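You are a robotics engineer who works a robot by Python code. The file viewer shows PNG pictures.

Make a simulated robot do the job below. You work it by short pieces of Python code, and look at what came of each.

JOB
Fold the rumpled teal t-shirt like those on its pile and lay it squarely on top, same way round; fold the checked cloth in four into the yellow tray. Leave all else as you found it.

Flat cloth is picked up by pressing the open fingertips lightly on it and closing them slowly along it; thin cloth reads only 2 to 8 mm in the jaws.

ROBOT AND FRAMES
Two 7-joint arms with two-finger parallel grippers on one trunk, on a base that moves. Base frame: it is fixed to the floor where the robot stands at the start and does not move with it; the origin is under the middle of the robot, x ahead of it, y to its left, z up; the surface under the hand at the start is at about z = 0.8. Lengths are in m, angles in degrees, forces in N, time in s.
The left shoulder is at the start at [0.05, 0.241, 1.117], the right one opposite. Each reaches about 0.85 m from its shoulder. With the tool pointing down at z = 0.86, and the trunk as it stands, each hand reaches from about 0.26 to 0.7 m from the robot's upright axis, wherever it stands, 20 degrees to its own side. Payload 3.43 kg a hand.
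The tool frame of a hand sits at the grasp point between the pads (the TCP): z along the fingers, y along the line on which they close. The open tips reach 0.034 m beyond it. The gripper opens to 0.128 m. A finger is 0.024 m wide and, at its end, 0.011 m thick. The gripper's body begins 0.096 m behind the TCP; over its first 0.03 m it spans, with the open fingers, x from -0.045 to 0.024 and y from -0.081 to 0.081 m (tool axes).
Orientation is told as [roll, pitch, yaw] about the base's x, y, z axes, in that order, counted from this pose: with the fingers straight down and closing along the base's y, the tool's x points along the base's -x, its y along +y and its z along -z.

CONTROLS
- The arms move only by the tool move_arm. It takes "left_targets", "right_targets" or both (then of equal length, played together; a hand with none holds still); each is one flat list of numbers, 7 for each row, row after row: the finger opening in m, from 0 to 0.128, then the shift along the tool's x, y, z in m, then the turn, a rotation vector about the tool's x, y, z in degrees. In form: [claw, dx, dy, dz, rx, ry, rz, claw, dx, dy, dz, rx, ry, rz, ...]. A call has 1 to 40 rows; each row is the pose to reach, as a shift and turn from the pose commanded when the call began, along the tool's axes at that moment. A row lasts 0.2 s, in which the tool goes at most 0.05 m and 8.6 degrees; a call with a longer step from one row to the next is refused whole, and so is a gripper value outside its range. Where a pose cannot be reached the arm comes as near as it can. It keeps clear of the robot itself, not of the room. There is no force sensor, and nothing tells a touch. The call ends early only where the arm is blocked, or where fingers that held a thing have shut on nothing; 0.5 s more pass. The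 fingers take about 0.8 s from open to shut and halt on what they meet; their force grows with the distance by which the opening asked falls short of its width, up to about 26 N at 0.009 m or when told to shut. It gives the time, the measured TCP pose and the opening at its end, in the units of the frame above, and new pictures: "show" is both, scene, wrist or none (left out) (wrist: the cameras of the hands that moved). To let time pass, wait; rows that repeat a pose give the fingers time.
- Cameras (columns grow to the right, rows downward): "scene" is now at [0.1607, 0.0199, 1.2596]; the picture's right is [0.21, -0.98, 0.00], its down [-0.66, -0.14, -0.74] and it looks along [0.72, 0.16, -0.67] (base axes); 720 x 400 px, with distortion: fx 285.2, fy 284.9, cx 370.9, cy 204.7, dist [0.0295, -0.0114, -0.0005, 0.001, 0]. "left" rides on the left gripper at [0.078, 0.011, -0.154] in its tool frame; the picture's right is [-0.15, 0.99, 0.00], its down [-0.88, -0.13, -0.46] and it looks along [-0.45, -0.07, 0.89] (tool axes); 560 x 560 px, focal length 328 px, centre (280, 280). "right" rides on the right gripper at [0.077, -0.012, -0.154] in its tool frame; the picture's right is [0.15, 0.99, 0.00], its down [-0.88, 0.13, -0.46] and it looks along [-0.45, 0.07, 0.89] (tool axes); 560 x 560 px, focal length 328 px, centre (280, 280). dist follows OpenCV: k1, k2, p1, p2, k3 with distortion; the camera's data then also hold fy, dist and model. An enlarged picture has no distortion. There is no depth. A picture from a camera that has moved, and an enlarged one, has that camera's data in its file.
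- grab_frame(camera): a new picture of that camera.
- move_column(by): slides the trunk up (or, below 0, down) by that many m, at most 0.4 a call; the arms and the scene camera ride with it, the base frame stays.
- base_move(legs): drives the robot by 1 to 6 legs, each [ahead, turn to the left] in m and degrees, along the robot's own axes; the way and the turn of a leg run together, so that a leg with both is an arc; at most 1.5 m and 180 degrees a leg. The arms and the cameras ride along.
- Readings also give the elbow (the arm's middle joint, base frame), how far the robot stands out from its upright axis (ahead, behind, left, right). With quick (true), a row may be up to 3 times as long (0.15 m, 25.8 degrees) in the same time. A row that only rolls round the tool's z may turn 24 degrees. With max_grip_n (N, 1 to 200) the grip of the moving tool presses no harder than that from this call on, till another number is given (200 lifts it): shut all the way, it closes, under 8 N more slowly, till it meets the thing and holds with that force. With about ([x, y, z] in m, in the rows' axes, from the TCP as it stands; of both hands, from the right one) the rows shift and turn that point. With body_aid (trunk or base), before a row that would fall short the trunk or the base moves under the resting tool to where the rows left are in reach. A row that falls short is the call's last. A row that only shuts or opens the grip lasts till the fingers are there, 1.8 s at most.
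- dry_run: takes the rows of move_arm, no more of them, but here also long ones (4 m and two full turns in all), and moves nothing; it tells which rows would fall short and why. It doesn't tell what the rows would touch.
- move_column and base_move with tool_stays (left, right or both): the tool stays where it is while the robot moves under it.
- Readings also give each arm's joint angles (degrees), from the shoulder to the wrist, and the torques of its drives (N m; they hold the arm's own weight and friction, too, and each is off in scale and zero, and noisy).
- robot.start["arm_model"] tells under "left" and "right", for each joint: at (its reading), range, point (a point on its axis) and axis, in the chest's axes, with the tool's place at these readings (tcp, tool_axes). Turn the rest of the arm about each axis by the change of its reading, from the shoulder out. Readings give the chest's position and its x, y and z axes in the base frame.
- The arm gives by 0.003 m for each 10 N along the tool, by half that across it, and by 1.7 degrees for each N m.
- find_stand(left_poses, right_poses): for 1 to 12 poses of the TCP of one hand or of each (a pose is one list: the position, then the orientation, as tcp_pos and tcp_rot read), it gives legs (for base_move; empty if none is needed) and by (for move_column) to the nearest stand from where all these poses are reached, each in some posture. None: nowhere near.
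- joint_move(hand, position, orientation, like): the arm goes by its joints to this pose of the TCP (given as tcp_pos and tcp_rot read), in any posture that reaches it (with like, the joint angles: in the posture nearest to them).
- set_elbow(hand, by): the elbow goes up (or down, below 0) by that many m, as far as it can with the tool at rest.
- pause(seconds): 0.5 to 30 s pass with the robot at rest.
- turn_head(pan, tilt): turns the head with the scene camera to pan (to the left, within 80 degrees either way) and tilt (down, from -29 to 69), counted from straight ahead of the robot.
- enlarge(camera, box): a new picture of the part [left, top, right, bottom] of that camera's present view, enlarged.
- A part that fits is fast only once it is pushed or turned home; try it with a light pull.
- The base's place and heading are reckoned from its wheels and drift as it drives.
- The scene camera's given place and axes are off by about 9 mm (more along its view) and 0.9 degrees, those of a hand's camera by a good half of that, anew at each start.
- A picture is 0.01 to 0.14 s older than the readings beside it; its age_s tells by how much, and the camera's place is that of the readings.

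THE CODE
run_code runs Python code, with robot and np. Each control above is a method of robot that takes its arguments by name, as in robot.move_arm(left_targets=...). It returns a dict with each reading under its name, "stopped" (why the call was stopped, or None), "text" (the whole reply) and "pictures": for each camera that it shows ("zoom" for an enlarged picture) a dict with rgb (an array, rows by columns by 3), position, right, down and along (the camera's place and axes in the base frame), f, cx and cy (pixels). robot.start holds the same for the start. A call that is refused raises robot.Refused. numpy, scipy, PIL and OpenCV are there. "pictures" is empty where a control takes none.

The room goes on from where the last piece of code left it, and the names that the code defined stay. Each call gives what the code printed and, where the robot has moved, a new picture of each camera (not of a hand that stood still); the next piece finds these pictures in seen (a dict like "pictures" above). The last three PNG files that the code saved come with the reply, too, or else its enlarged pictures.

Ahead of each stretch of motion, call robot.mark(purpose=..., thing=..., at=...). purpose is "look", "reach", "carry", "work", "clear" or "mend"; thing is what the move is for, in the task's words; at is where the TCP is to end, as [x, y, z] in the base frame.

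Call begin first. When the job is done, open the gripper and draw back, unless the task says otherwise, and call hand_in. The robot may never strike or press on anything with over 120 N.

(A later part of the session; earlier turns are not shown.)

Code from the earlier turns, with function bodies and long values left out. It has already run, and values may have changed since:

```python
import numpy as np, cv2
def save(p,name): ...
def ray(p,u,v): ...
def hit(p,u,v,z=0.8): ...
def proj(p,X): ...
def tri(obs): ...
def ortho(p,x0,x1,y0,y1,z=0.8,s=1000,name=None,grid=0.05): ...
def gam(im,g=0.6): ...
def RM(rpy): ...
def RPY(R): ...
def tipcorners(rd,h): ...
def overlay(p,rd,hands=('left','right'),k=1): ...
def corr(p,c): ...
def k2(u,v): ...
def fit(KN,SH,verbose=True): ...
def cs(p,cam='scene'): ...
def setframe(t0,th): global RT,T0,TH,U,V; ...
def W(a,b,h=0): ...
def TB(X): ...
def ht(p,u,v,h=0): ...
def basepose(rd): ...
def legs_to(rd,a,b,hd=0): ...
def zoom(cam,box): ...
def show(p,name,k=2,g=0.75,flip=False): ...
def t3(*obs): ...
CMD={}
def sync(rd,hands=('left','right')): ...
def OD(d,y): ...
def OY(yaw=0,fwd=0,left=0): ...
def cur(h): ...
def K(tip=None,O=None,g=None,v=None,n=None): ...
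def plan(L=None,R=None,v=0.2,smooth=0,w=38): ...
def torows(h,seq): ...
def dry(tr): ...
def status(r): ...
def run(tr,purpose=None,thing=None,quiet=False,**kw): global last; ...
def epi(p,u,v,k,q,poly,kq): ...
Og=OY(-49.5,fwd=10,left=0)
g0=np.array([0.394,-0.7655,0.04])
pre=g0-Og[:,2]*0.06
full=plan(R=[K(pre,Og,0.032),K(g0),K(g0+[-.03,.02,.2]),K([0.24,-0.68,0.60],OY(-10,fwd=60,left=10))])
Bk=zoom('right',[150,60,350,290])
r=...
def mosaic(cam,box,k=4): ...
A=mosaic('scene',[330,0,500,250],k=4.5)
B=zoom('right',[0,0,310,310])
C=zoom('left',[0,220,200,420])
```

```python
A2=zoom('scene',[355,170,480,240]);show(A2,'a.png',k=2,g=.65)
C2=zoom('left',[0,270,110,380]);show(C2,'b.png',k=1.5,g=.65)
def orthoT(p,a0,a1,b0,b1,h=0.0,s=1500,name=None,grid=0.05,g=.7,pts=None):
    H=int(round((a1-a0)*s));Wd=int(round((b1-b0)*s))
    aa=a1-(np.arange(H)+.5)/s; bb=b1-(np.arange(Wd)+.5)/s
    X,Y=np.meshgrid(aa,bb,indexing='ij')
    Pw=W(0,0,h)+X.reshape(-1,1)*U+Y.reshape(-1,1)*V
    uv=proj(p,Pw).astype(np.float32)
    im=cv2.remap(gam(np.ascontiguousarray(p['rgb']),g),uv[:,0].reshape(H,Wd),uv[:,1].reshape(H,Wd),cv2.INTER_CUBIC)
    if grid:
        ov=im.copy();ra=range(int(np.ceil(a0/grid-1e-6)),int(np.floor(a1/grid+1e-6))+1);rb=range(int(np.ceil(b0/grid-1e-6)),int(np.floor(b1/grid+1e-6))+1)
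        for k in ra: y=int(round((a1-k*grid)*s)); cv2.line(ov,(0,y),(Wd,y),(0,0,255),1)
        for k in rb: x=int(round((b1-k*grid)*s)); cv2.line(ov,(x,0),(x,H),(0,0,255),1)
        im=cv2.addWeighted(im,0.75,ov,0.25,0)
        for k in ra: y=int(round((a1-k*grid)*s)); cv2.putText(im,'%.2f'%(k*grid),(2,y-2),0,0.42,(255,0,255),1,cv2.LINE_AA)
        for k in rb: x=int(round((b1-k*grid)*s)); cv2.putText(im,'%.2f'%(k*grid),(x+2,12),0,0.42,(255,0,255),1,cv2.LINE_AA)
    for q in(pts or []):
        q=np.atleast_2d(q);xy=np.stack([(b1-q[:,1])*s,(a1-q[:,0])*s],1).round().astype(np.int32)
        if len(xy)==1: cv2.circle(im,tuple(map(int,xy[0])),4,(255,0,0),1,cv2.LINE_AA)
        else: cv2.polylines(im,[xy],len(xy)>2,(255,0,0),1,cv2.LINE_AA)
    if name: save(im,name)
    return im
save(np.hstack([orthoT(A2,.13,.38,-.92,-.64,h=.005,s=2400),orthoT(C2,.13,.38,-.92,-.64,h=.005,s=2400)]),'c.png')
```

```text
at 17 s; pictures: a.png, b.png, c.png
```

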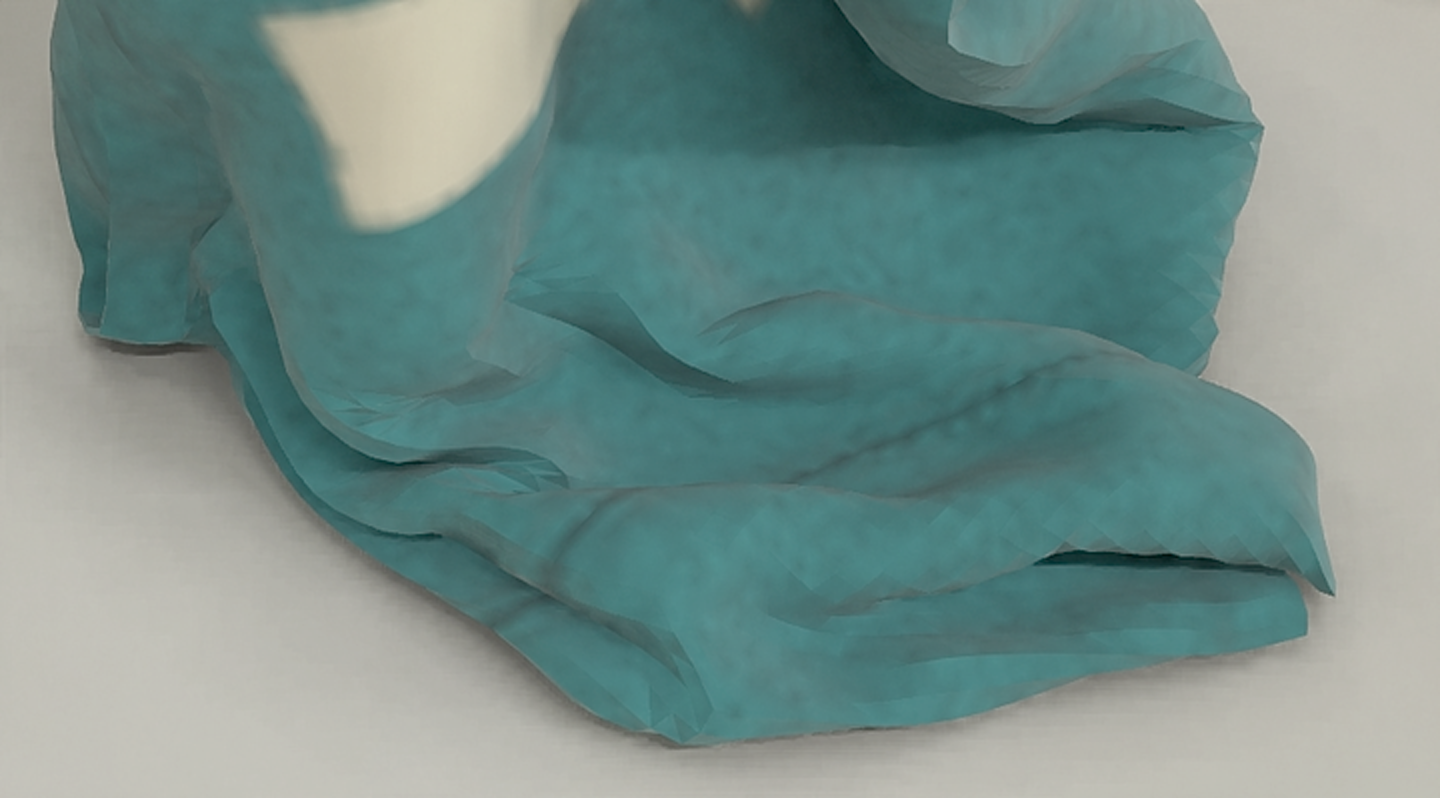

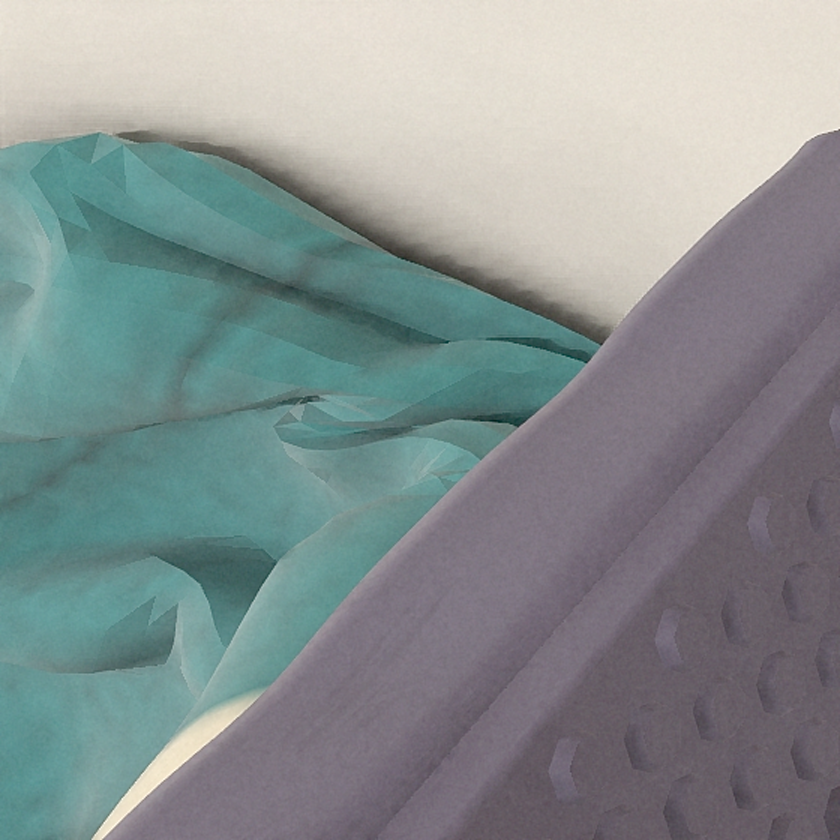

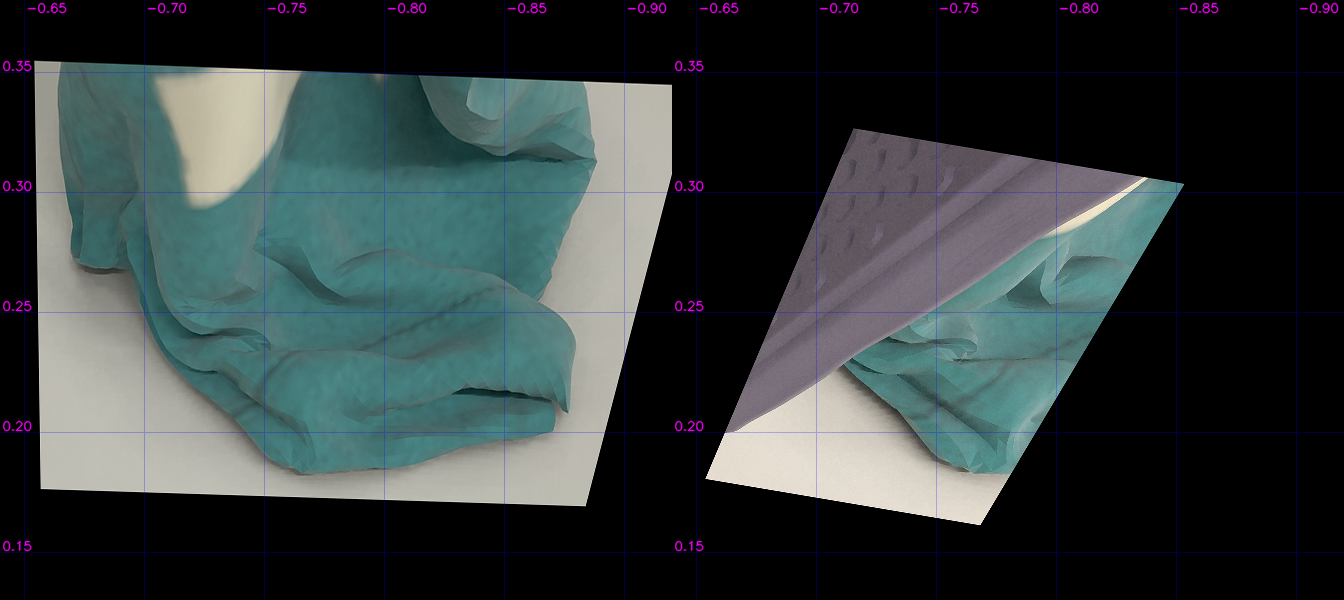

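```python
OL=OY(47)
gl=np.array([0.2115,-0.742,0.0])
tr=plan(L=[K([0.16,-0.58,0.11],OY(22),0.08),K(gl+[0,0,.05],OL,0.045)],R=[K([0.335,-0.83,0.26],OY(-35,fwd=25,left=18)),K([0.35,-0.90,0.21],OY(-35,fwd=20,left=28))],v=0.16,smooth=2)
d=dry(tr)
if 'every row' in d['text']:
    robot.mark(purpose='reach',thing='rumpled teal t-shirt (shoulder)',at=W(*(gl+[0,0,.084])).tolist())
    r=run(tr)
```

```text
rows 10 | every row is in reach
left tip [ 0.2112 -0.7419  0.0497] err [-0.5 -0.  -0.3] open 0.0449 q [93.9, 2.9, -95.1, 78.5, -85.4, 86.1, -56.6] tq [14.24, -0.32, 6.49, 0.13, 0.08, 0.01, 0.05]
right tip [ 0.3497 -0.9005  0.2099] err [-0.5 -0.5 -0.1] open 0.0025 q [106.3, 51.0, -93.8, 83.0, -67.1, 68.2, -115.1] tq [13.31, -2.85, 6.14, -0.42, 0.31, -0.51, 0.12]
at 20 s; pictures: scene, right, left
```

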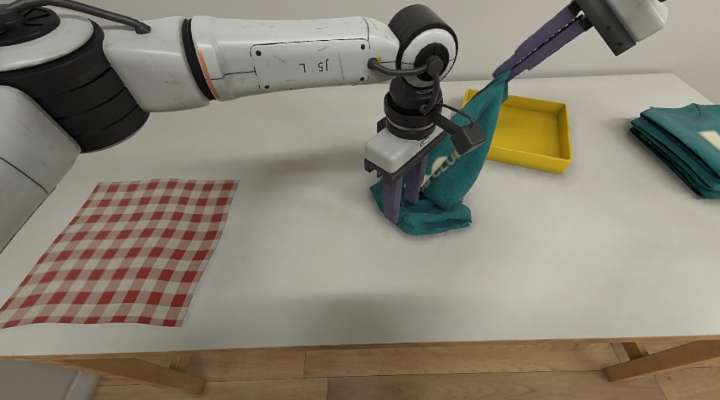

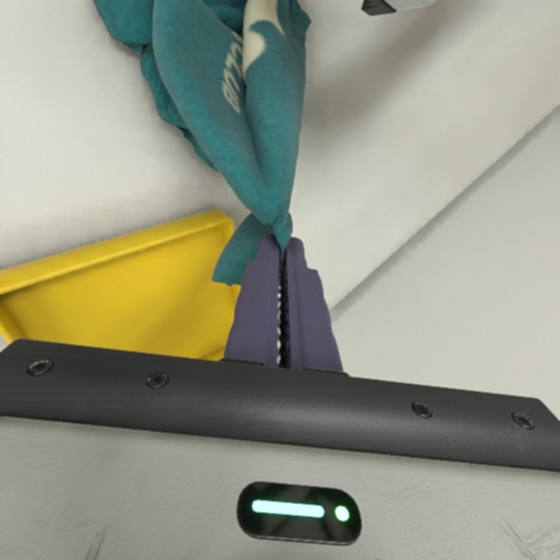

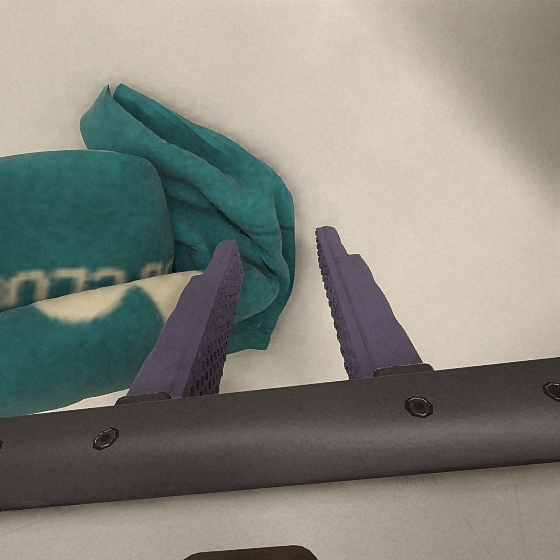

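```python
def feet(tip,O,g):
    return [np.array([np.array(tip)+O@np.array([x,s*y,0]) for x,y in[(-.012,g/2),(.012,g/2),(.012,g/2+.011),(-.012,g/2+.011)]]) for s in(-1,1)]
def draw(p,polys,name,k=2,g=.7):
    im=cv2.resize(gam(p['rgb'],g),None,fx=k,fy=k,interpolation=cv2.INTER_CUBIC)
    for q in polys:
        q=np.atleast_2d(q);uv=proj(p,[W(*x) for x in q])*k+(k-1)/2
        if len(uv)==1: cv2.circle(im,tuple(map(int,uv[0])),4,(255,0,0),1,cv2.LINE_AA)
        else: cv2.polylines(im,[np.round(uv*16).astype(np.int32)],len(uv)>2,(255,0,0),1,cv2.LINE_AA,4)
    if name: save(im,name)
    return im
C=zoom('left',[150,130,380,360]);draw(C,feet(gl+[0,0,.002],OL,.045),'a.png')
```

```text
at 21 s; pictures: a.png
```

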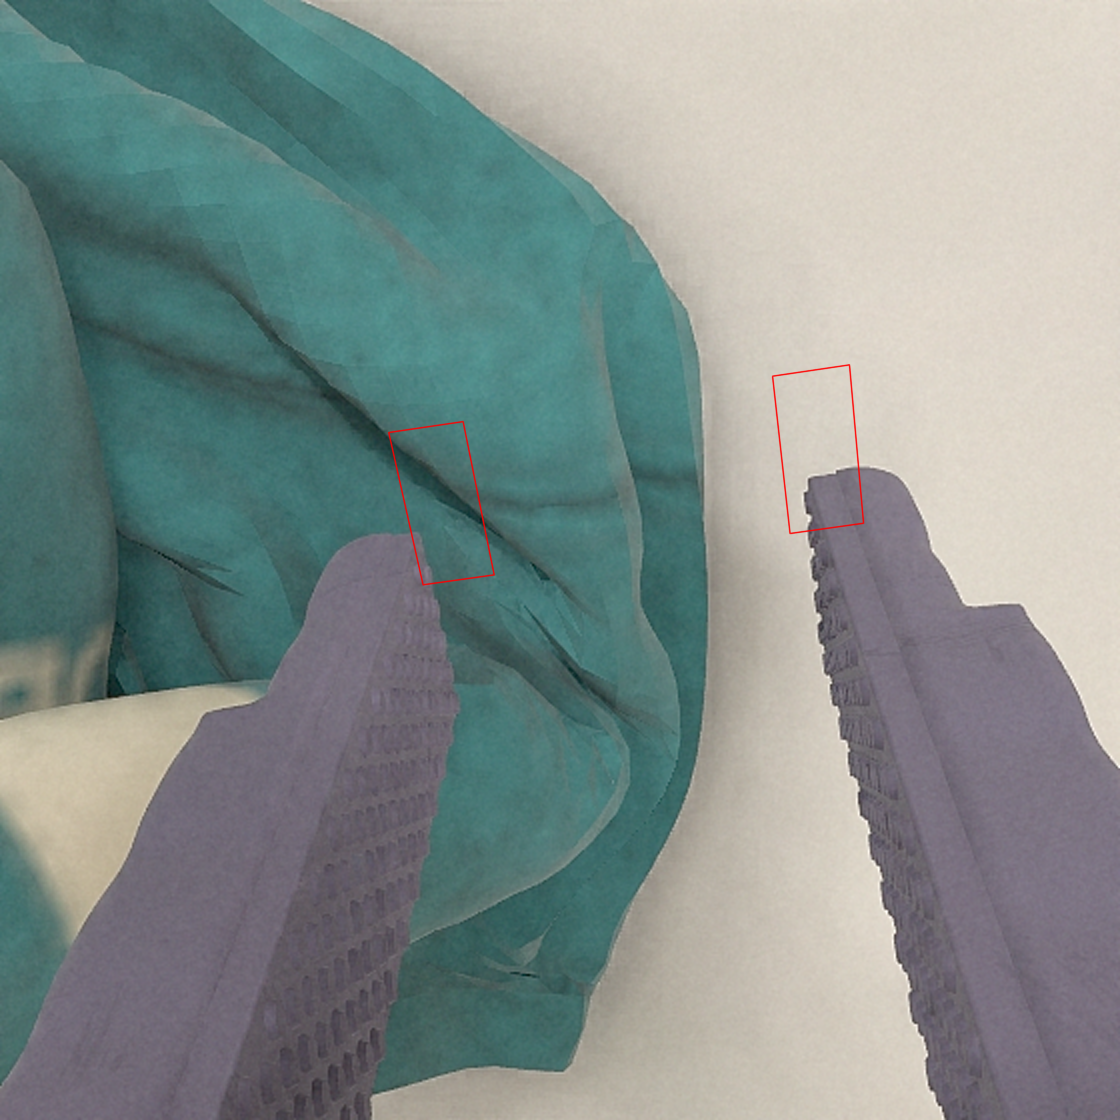

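```python
gl=gl+0.006*np.array([-.73,.68,0])
r=run(plan(L=[K(gl+[0,0,.012],v=0.12),K(gl+[0,0,.002],v=0.05)]),'reach','rumpled teal t-shirt (shoulder)')
r=run(plan(L=[K(g=0.0,n=5)]))
C=zoom('left',[150,130,380,360]);show(C,'a.png',k=1.5)
```

```text
left tip [ 0.2075 -0.7382  0.0059] err [ 0.2 -0.2  3.9] open 0.0445 q [89.9, 3.6, -98.0, 79.7, -89.0, 82.0, -55.8] tq [11.33, -0.27, 3.75, 1.12, -0.17, -0.36, 0.16]
right tip [ 0.3491 -0.9     0.2104] err [-1.1  0.   0.4] open 0.0025 q [106.3, 50.9, -93.9, 83.0, -67.2, 68.2, -115.1] tq [12.27, -2.45, 6.51, 0.21, 0.29, -0.61, 0.1]
left tip [ 0.2082 -0.7387  0.0065] err [ 0.8 -0.7  4.5] open 0.0053 q [90.0, 3.6, -97.9, 79.6, -88.9, 82.0, -55.5] tq [11.19, -0.79, 3.11, 0.88, 0.23, 0.29, 0.11]
right tip [ 0.3496 -0.9001  0.2105] err [-0.6 -0.1  0.5] open 0.0025 q [106.3, 50.9, -93.8, 82.9, -67.1, 68.3, -115.1] tq [12.95, -2.58, 6.57, -0.02, 0.28, -0.58, 0.12]
at 24 s; pictures: scene, left, a.png
```

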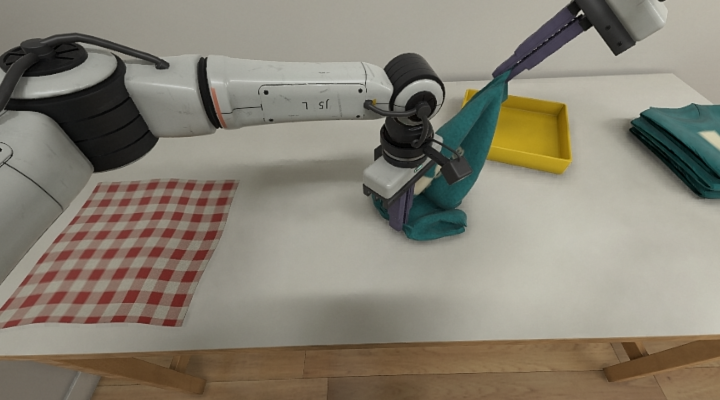

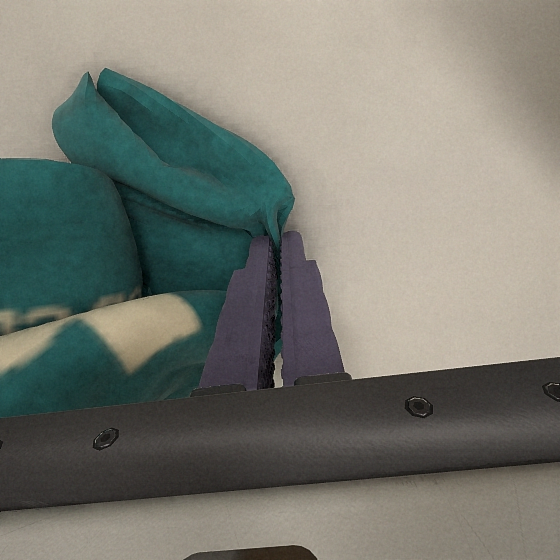

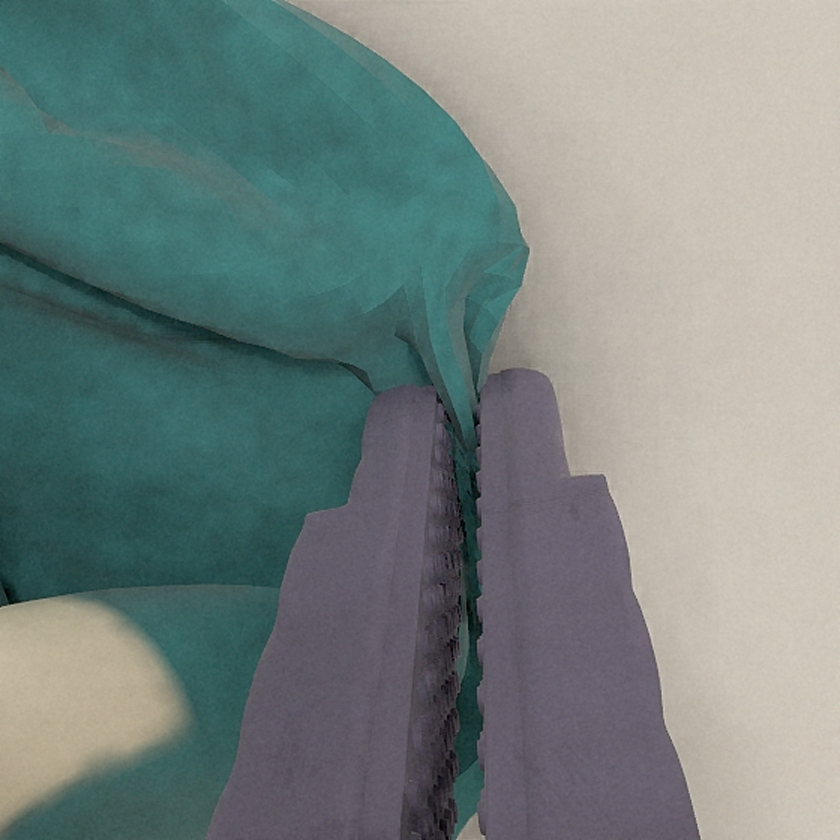

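```python
tr=plan(L=[K([0.21,-0.72,0.08],OY(42)),K([0.24,-0.60,0.28],OY(5,fwd=20,left=-10)),K([0.28,-0.54,0.48],OY(-40,fwd=40,left=-20))],
        R=[K([0.345,-0.90,0.235],OY(-38,fwd=22,left=28)),K([0.31,-0.885,0.30],OY(-55,fwd=28,left=30)),K([0.28,-0.85,0.38],OY(-70,fwd=32,left=30))],v=0.2,smooth=2)
print(np.round([np.linalg.norm(a[0]-b[0]) for a,b in zip(tr['left'],tr['right'])],3))
d=dry(tr)
if 'every row' in d['text']:
    r=run(tr,'work','rumpled teal t-shirt')
    robot.mark(purpose='look',thing='rumpled teal t-shirt',at=list(map(float,CMD['right'][0])))
    r=robot.turn_head(pan=0,tilt=28)
```

```text
[0.29  0.281 0.274 0.268 0.267 0.269 0.274 0.282 0.289 0.294 0.297 0.3   0.305 0.311 0.318 0.326]
rows 16 | every row is in reach
left tip [ 0.2798 -0.54    0.4801] err [-0.4 -0.2 -0. ] open 0.004 q [124.1, 41.0, -67.0, 89.6, -84.7, 94.7, -163.3] tq [10.65, -2.34, 4.59, -0.97, -0.57, -0.83, 0.1]
right tip [ 0.28   -0.8507  0.38  ] err [ 0.  -0.7  0. ] open 0.0025 q [127.5, 53.8, -91.3, 97.8, -66.3, 71.1, -61.6] tq [9.54, -3.99, 6.29, -2.14, 0.08, -0.86, 0.12]
at 30 s; pictures: scene, right, left
```

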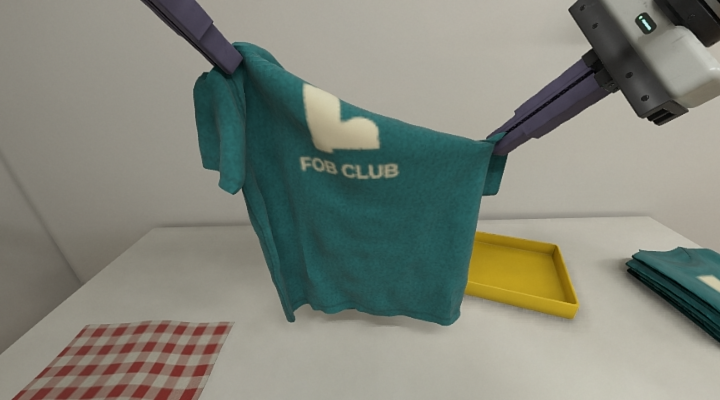

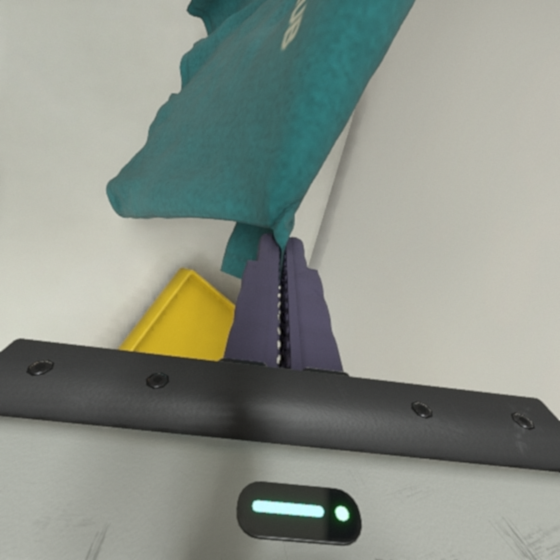

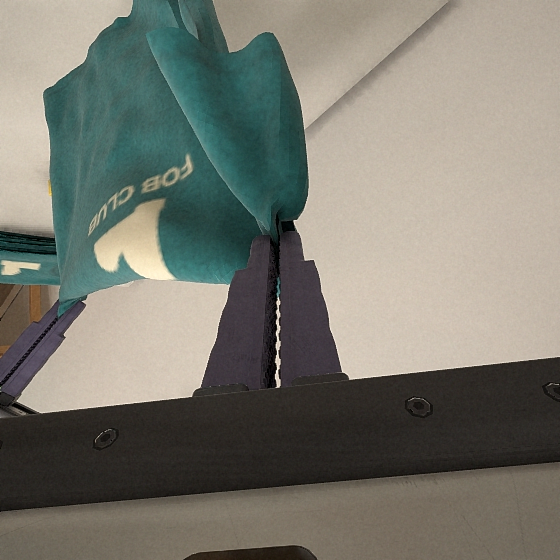

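```python
A=mosaic('scene',[170,20,530,345],k=3.5);show(A,'a.png',k=1,g=.7)
C=zoom('left',[20,0,350,330]);show(C,'b.png',k=2,g=.7)
B=zoom('right',[90,0,420,330]);show(B,'c.png',k=2,g=.7)
```

```text
at 30 s; pictures: a.png, b.png, c.png
```

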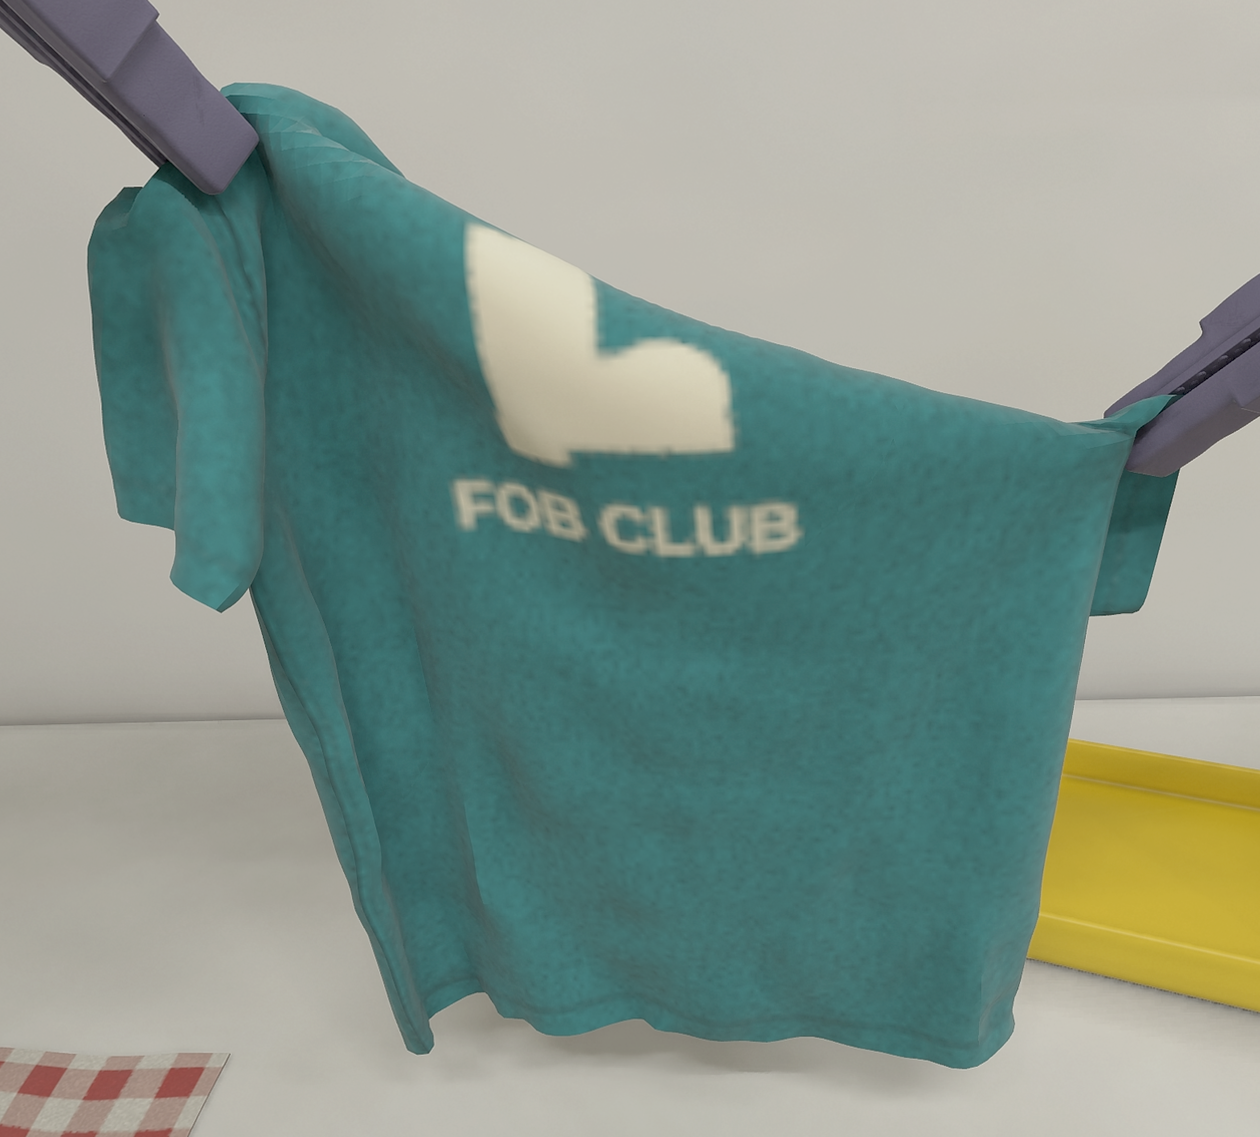

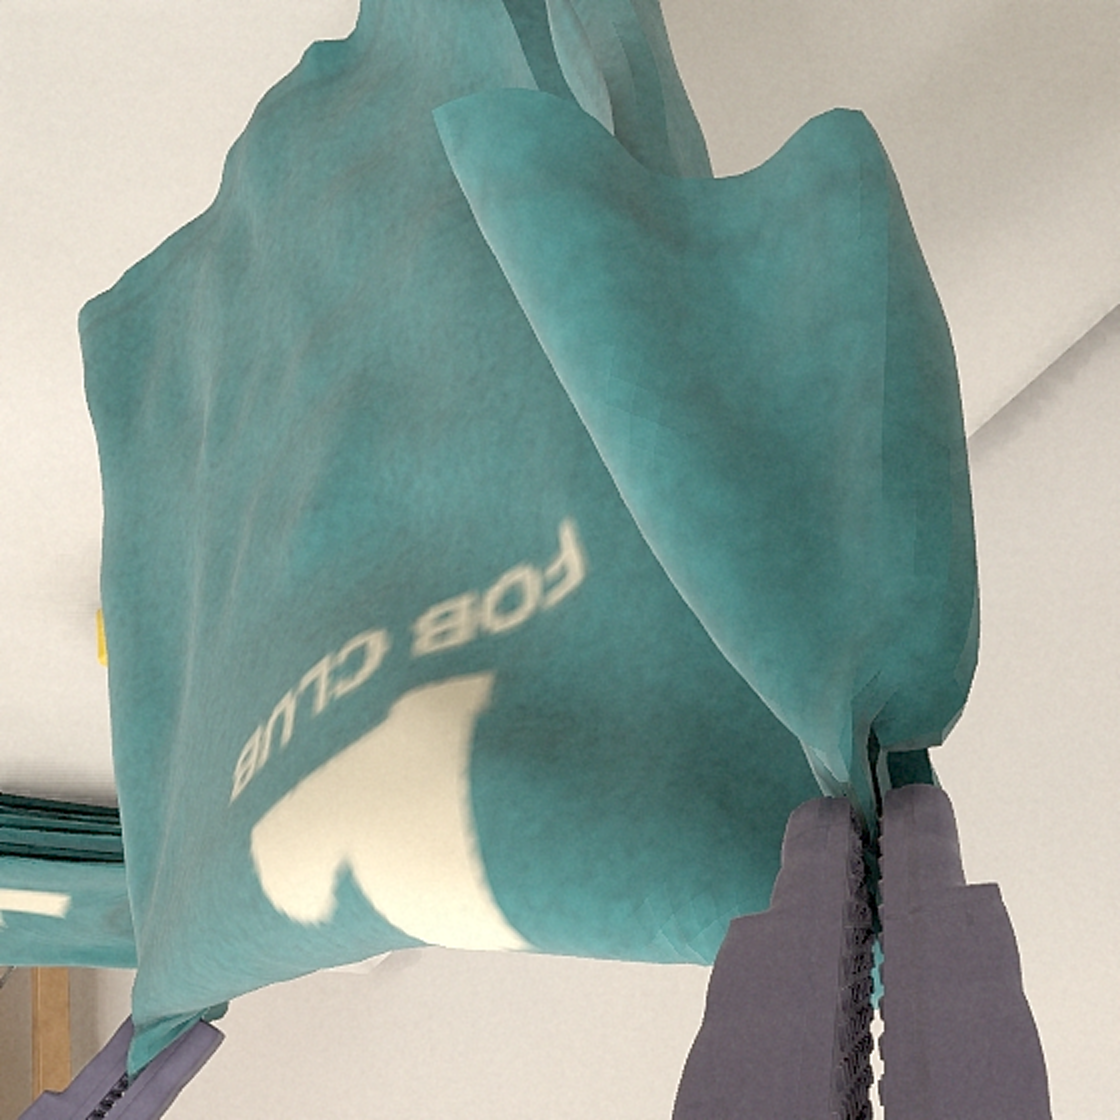

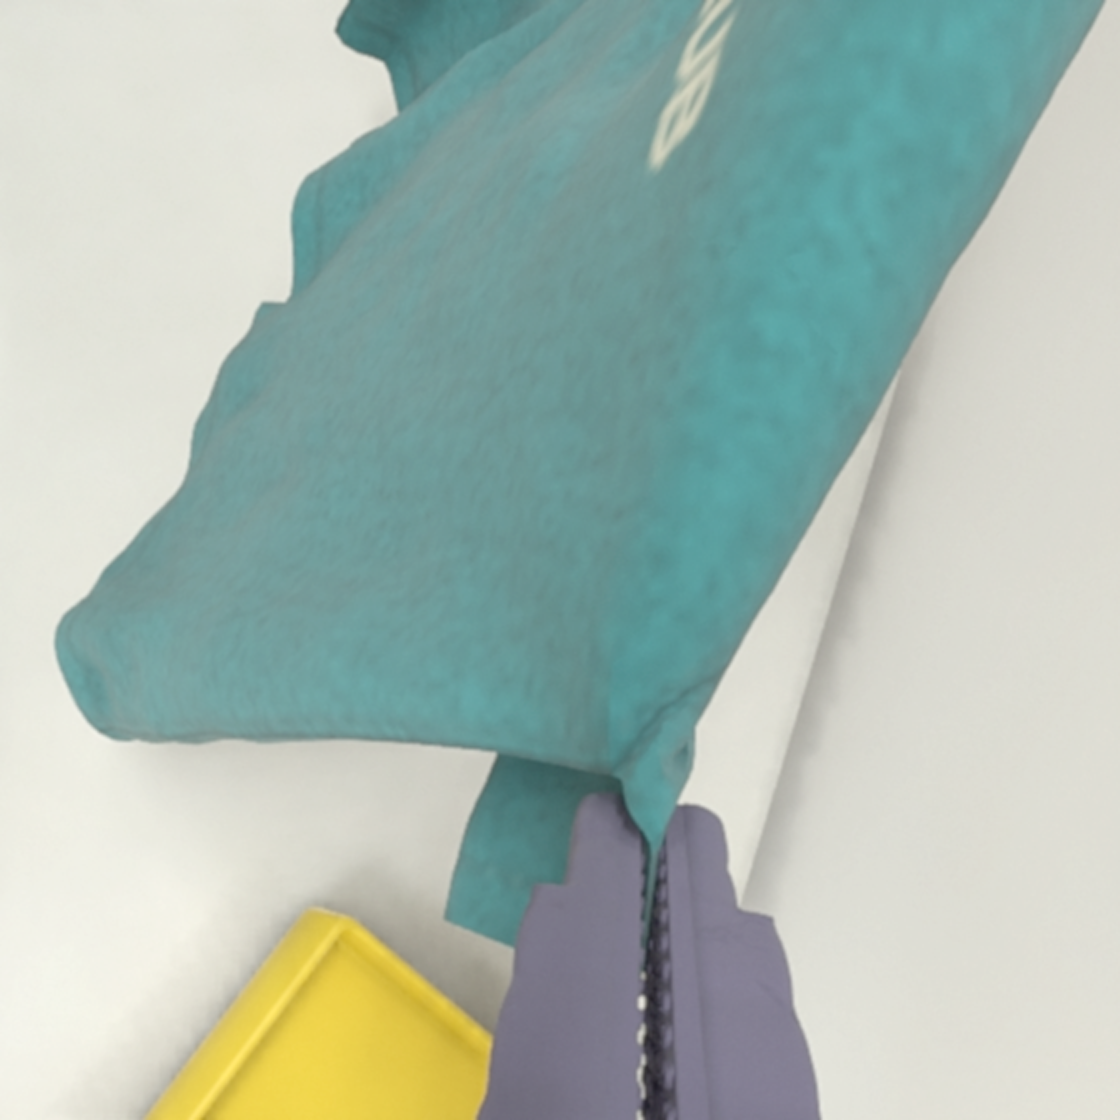

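```python
print('hem right',t3((A,975,1066,1),(B,58,640,2)),t3((A,975,1066,1),(C,82,310,2)))
print('hem right end',t3((A,1012,1030,1),(B,115,738,2)))
print('hem mid',t3((A,560,1033,1),(B,300,185,2)),t3((A,560,1033,1),(C,312,42,2)))
print('hem left',t3((A,425,1052,1),(B,337,35,2)))
print('F',t3((A,462,528,1),(C,570,517,2)),'B',t3((A,800,545,1),(C,232,800,2)),t3((A,800,545,1),(B,652,172,2)))
print('cuff',t3((A,222,611,1),(C,435,108,2)),t3((A,172,578,1),(C,435,108,2)),t3((A,120,518,1),(C,855,110,2)))
print('right flap',t3((A,1140,610,1),(B,447,917,2)))
SLf=cs(robot.grab_frame(camera='left')['pictures']['left'],'left');SRf=cs(robot.grab_frame(camera='right')['pictures']['right'],'right')
```

```text
hem right (array([ 0.2437, -0.8142,  0.0953]), np.float64(0.0017)) (array([ 0.2448, -0.8157,  0.0903]), np.float64(0.0016))
hem right end (array([ 0.2727, -0.8397,  0.0866]), np.float64(0.0033))
hem mid (array([ 0.273 , -0.6174,  0.0899]), np.float64(0.0015)) (array([ 0.2484, -0.6335,  0.1344]), np.float64(0.0144))
hem left (array([ 0.2725, -0.5499,  0.0783]), np.float64(0.0007))
F (array([ 0.2835, -0.6015,  0.351 ]), np.float64(0.0004)) B (array([ 0.2507, -0.7287,  0.3601]), np.float64(0.0058)) (array([ 0.253 , -0.726 ,  0.3545]), np.float64(0.001))
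cuff (array([ 0.2162, -0.5372,  0.3495]), np.float64(0.0004)) (array([ 0.2096, -0.529 ,  0.3649]), np.float64(0.0006)) (array([ 0.2626, -0.487 ,  0.3655]), np.float64(0.0008))
right flap (array([ 0.2904, -0.8701,  0.3075]), np.float64(0.001))
at 30 s; pictures: none, as the robot has not moved
```

```python
OL1=OY(-40,fwd=45,left=-15);OR1=OY(-70,fwd=40,left=25)
OL2=OY(-40,fwd=12,left=-25);OR2=OY(-70,fwd=15,left=30)
tr=plan(L=[K([0.44,-0.515,0.47],OL1),K([0.505,-0.51,0.435],v=0.1),K([0.485,-0.51,0.40],v=0.1),K([0.165,-0.515,0.125],OY(-40,fwd=20,left=-22)),K([0.10,-0.515,0.07],v=0.12),K([0.06,-0.515,0.02],OL2,v=0.1)],
        R=[K([0.44,-0.828,0.365],OR1),K([0.505,-0.825,0.33]),K([0.485,-0.825,0.295]),K([0.165,-0.83,0.035],OR2),K([0.16,-0.83,0.022]),K([0.158,-0.83,0.02])],v=0.16,smooth=2)
print(np.round([np.linalg.norm(a[0]-b[0]) for a,b in zip(tr['left'],tr['right'])],3))
d=dry(tr)
if 'every row' in d['text']:
    r=run(tr,'work','rumpled teal t-shirt')
    robot.mark(purpose='look',thing='rumpled teal t-shirt',at=list(map(float,CMD['right'][0])))
    r=robot.turn_head(pan=0,tilt=56)
```

```text
[0.326 0.327 0.328 0.329 0.329 0.33  0.331 0.331 0.332 0.332 0.332 0.332 0.332 0.332 0.331 0.331 0.331 0.33  0.33  0.33  0.329 0.329 0.329 0.329
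 0.328 0.328 0.327 0.325 0.324 0.323 0.324 0.324 0.326 0.327 0.33 ]
rows 35 | left hand would fall short: row 3, 4, 5, 6, 7, 8, 9, 10, 11, 12, 13, 14, 15, 16, 30, 31, 32, 33, 34, 35 (row 3: joint 7 at its end (1 is at the shoulder); short by 0.009 m and 1.0 degrees; the last pose is in reach with the trunk moved by 0.05 m; with body_aid the robot looks for a place from which the rows are in reach)
at 30 s; pictures: scene
```

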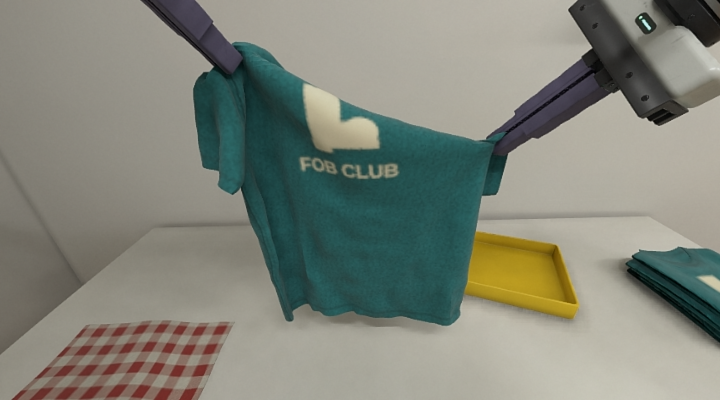

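```python
def lay(y1,f1,l1,ym,y2,f2,l2):
    OL1=OY(y1,fwd=f1,left=l1);OL2=OY(y2,fwd=f2,left=l2)
    return plan(L=[K([0.44,-0.515,0.47],OL1),K([0.505,-0.51,0.435],v=0.1),K([0.485,-0.51,0.40],v=0.1),K([0.165,-0.515,0.125],OY(ym,fwd=20,left=l2)),K([0.10,-0.515,0.07],v=0.12),K([0.06,-0.515,0.02],OL2,v=0.1)],
        R=[K([0.44,-0.828,0.365],OR1),K([0.505,-0.825,0.33]),K([0.485,-0.825,0.295]),K([0.165,-0.83,0.035],OR2),K([0.16,-0.83,0.022]),K([0.158,-0.83,0.02])],v=0.16,smooth=2)
for a in[(-25,45,-15,-35,-35,5,-25),(-20,45,-15,-35,-40,0,-20),(-30,55,-15,-35,-35,0,-10),(-30,50,-30,-35,-35,0,-30),(-15,45,-15,-30,-30,0,-25)]:
    print(a);dry(lay(*a))
```

```text
(-25, 45, -15, -35, -35, 5, -25)
rows 35 | left hand would fall short: row 8, 9, 10, 11, 12, 30, 31, 32, 33 (row 8: joint 7 at its end (1 is at the shoulder); short by 0.018 m and 0.0 degrees; another posture of the arm reaches the last pose; with body_aid the robot looks for a place from which the rows are in reach)
(-20, 45, -15, -35, -40, 0, -20)
rows 35 | left hand would fall short: row 10, 30, 31, 32 (row 10: joint 7 at its end (1 is at the shoulder); short by 0.011 m and 0.0 degrees; another posture of the arm reaches the last pose; with body_aid the robot looks for a place from which the rows are in reach)
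(-30, 55, -15, -35, -35, 0, -10)
rows 35 | left hand would fall short: row 30, 31, 32 (row 30: joint 4 at its end (1 is at the shoulder); short by 0.013 m and 0.0 degrees; another posture of the arm reaches the last pose; with body_aid the robot looks for a place from which the rows are in reach)
(-30, 50, -30, -35, -35, 0, -30)
rows 35 | left hand would fall short: row 7, 8, 9, 10, 11, 12, 13, 14, 31 (row 7: joint 7 at its end (1 is at the shoulder); short by 0.02 m and 0.0 degrees; another posture of the arm reaches the last pose; with body_aid the robot looks for a place from which the rows are in reach)
(-15, 45, -15, -30, -30, 0, -25)
rows 35 | left hand would fall short: row 30, 31, 32 (row 30: joint 4 at its end (1 is at the shoulder); short by 0.009 m and 0.0 degrees; another posture of the arm reaches the last pose; with body_aid the robot looks for a place from which the rows are in reach)
at 30 s; pictures: scene
```

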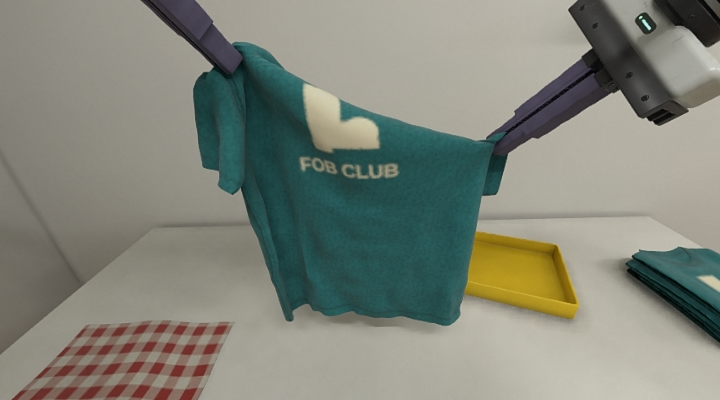

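```python
def lay(y1,f1,l1,ym,fm,y2,f2,l2):
    OL1=OY(y1,fwd=f1,left=l1);OL2=OY(y2,fwd=f2,left=l2)
    return plan(L=[K([0.44,-0.515,0.47],OL1),K([0.505,-0.51,0.435],v=0.1),K([0.485,-0.51,0.40],v=0.1),K([0.165,-0.515,0.125],OY(ym,fwd=fm,left=l2)),K([0.10,-0.515,0.07],OY(y2,fwd=f2,left=l2),v=0.12),K([0.06,-0.515,0.02],OL2,v=0.1)],
        R=[K([0.44,-0.828,0.365],OR1),K([0.505,-0.825,0.33]),K([0.485,-0.825,0.295]),K([0.165,-0.83,0.035],OR2),K([0.16,-0.83,0.022]),K([0.158,-0.83,0.02])],v=0.16,smooth=2)
tr=lay(-30,55,-15,-35,8,-38,-3,-22)
d=dry(tr)
if 'every row' in d['text']:
    r=run(tr,'work','rumpled teal t-shirt')
    robot.mark(purpose='look',thing='rumpled teal t-shirt',at=list(map(float,CMD['right'][0])))
    r=robot.turn_head(pan=0,tilt=56)
```

```text
rows 35 | every row is in reach
left tip [ 0.0599 -0.5147  0.0201] err [-0.2  0.2  0.1] open 0.0038 q [77.9, 73.6, -88.2, 135.5, -86.4, 67.6, -157.3] tq [7.29, 0.34, 5.31, 1.83, 0.35, -0.15, 0.19]
right tip [ 0.1575 -0.83    0.0201] err [-0.5 -0.   0.1] open 0.0025 q [96.9, 66.4, -113.8, 128.3, -97.1, 41.0, -49.7] tq [7.99, -1.52, 5.34, 1.77, 0.13, -0.5, 0.16]
at 39 s; pictures: scene, right, left
```

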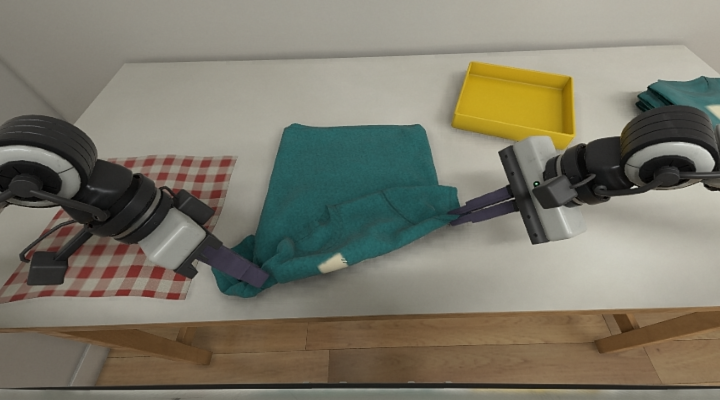

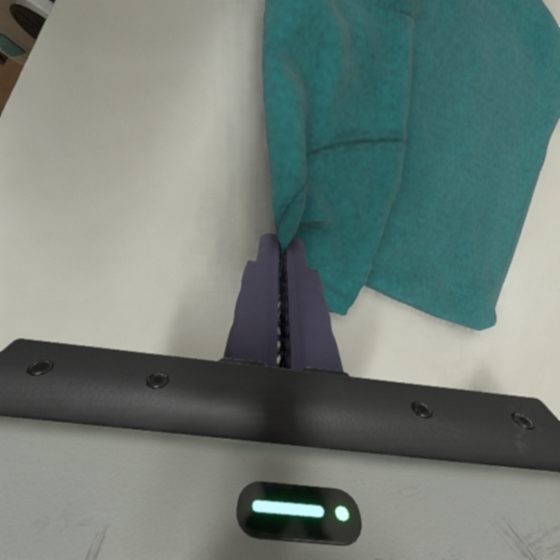

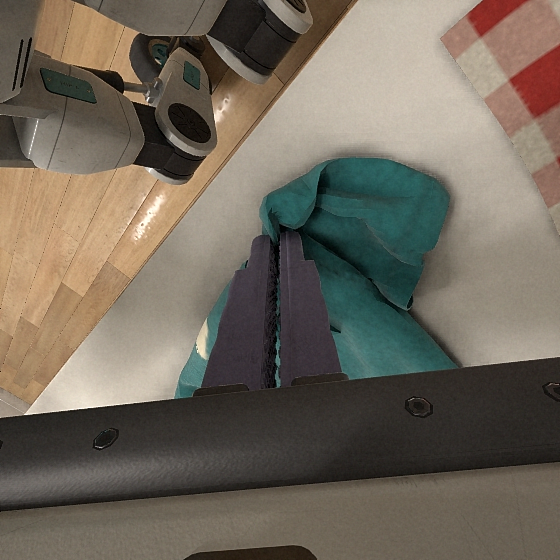

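```python
A=mosaic('scene',[195,105,485,310],k=4.5);show(A,'a.png',k=1,g=.7)
orthoT(A,0,.52,-.95,-.38,h=.008,s=2000,name='b.png')
B=zoom('right',[240,0,560,340]);C=zoom('left',[160,120,480,400])
save(np.hstack([show(B,'c.png',k=1.4,g=.7),show(C,'c.png',k=1.4,g=.7)]),'c.png')
```

```text
at 39 s; pictures: a.png, b.png, c.png
```

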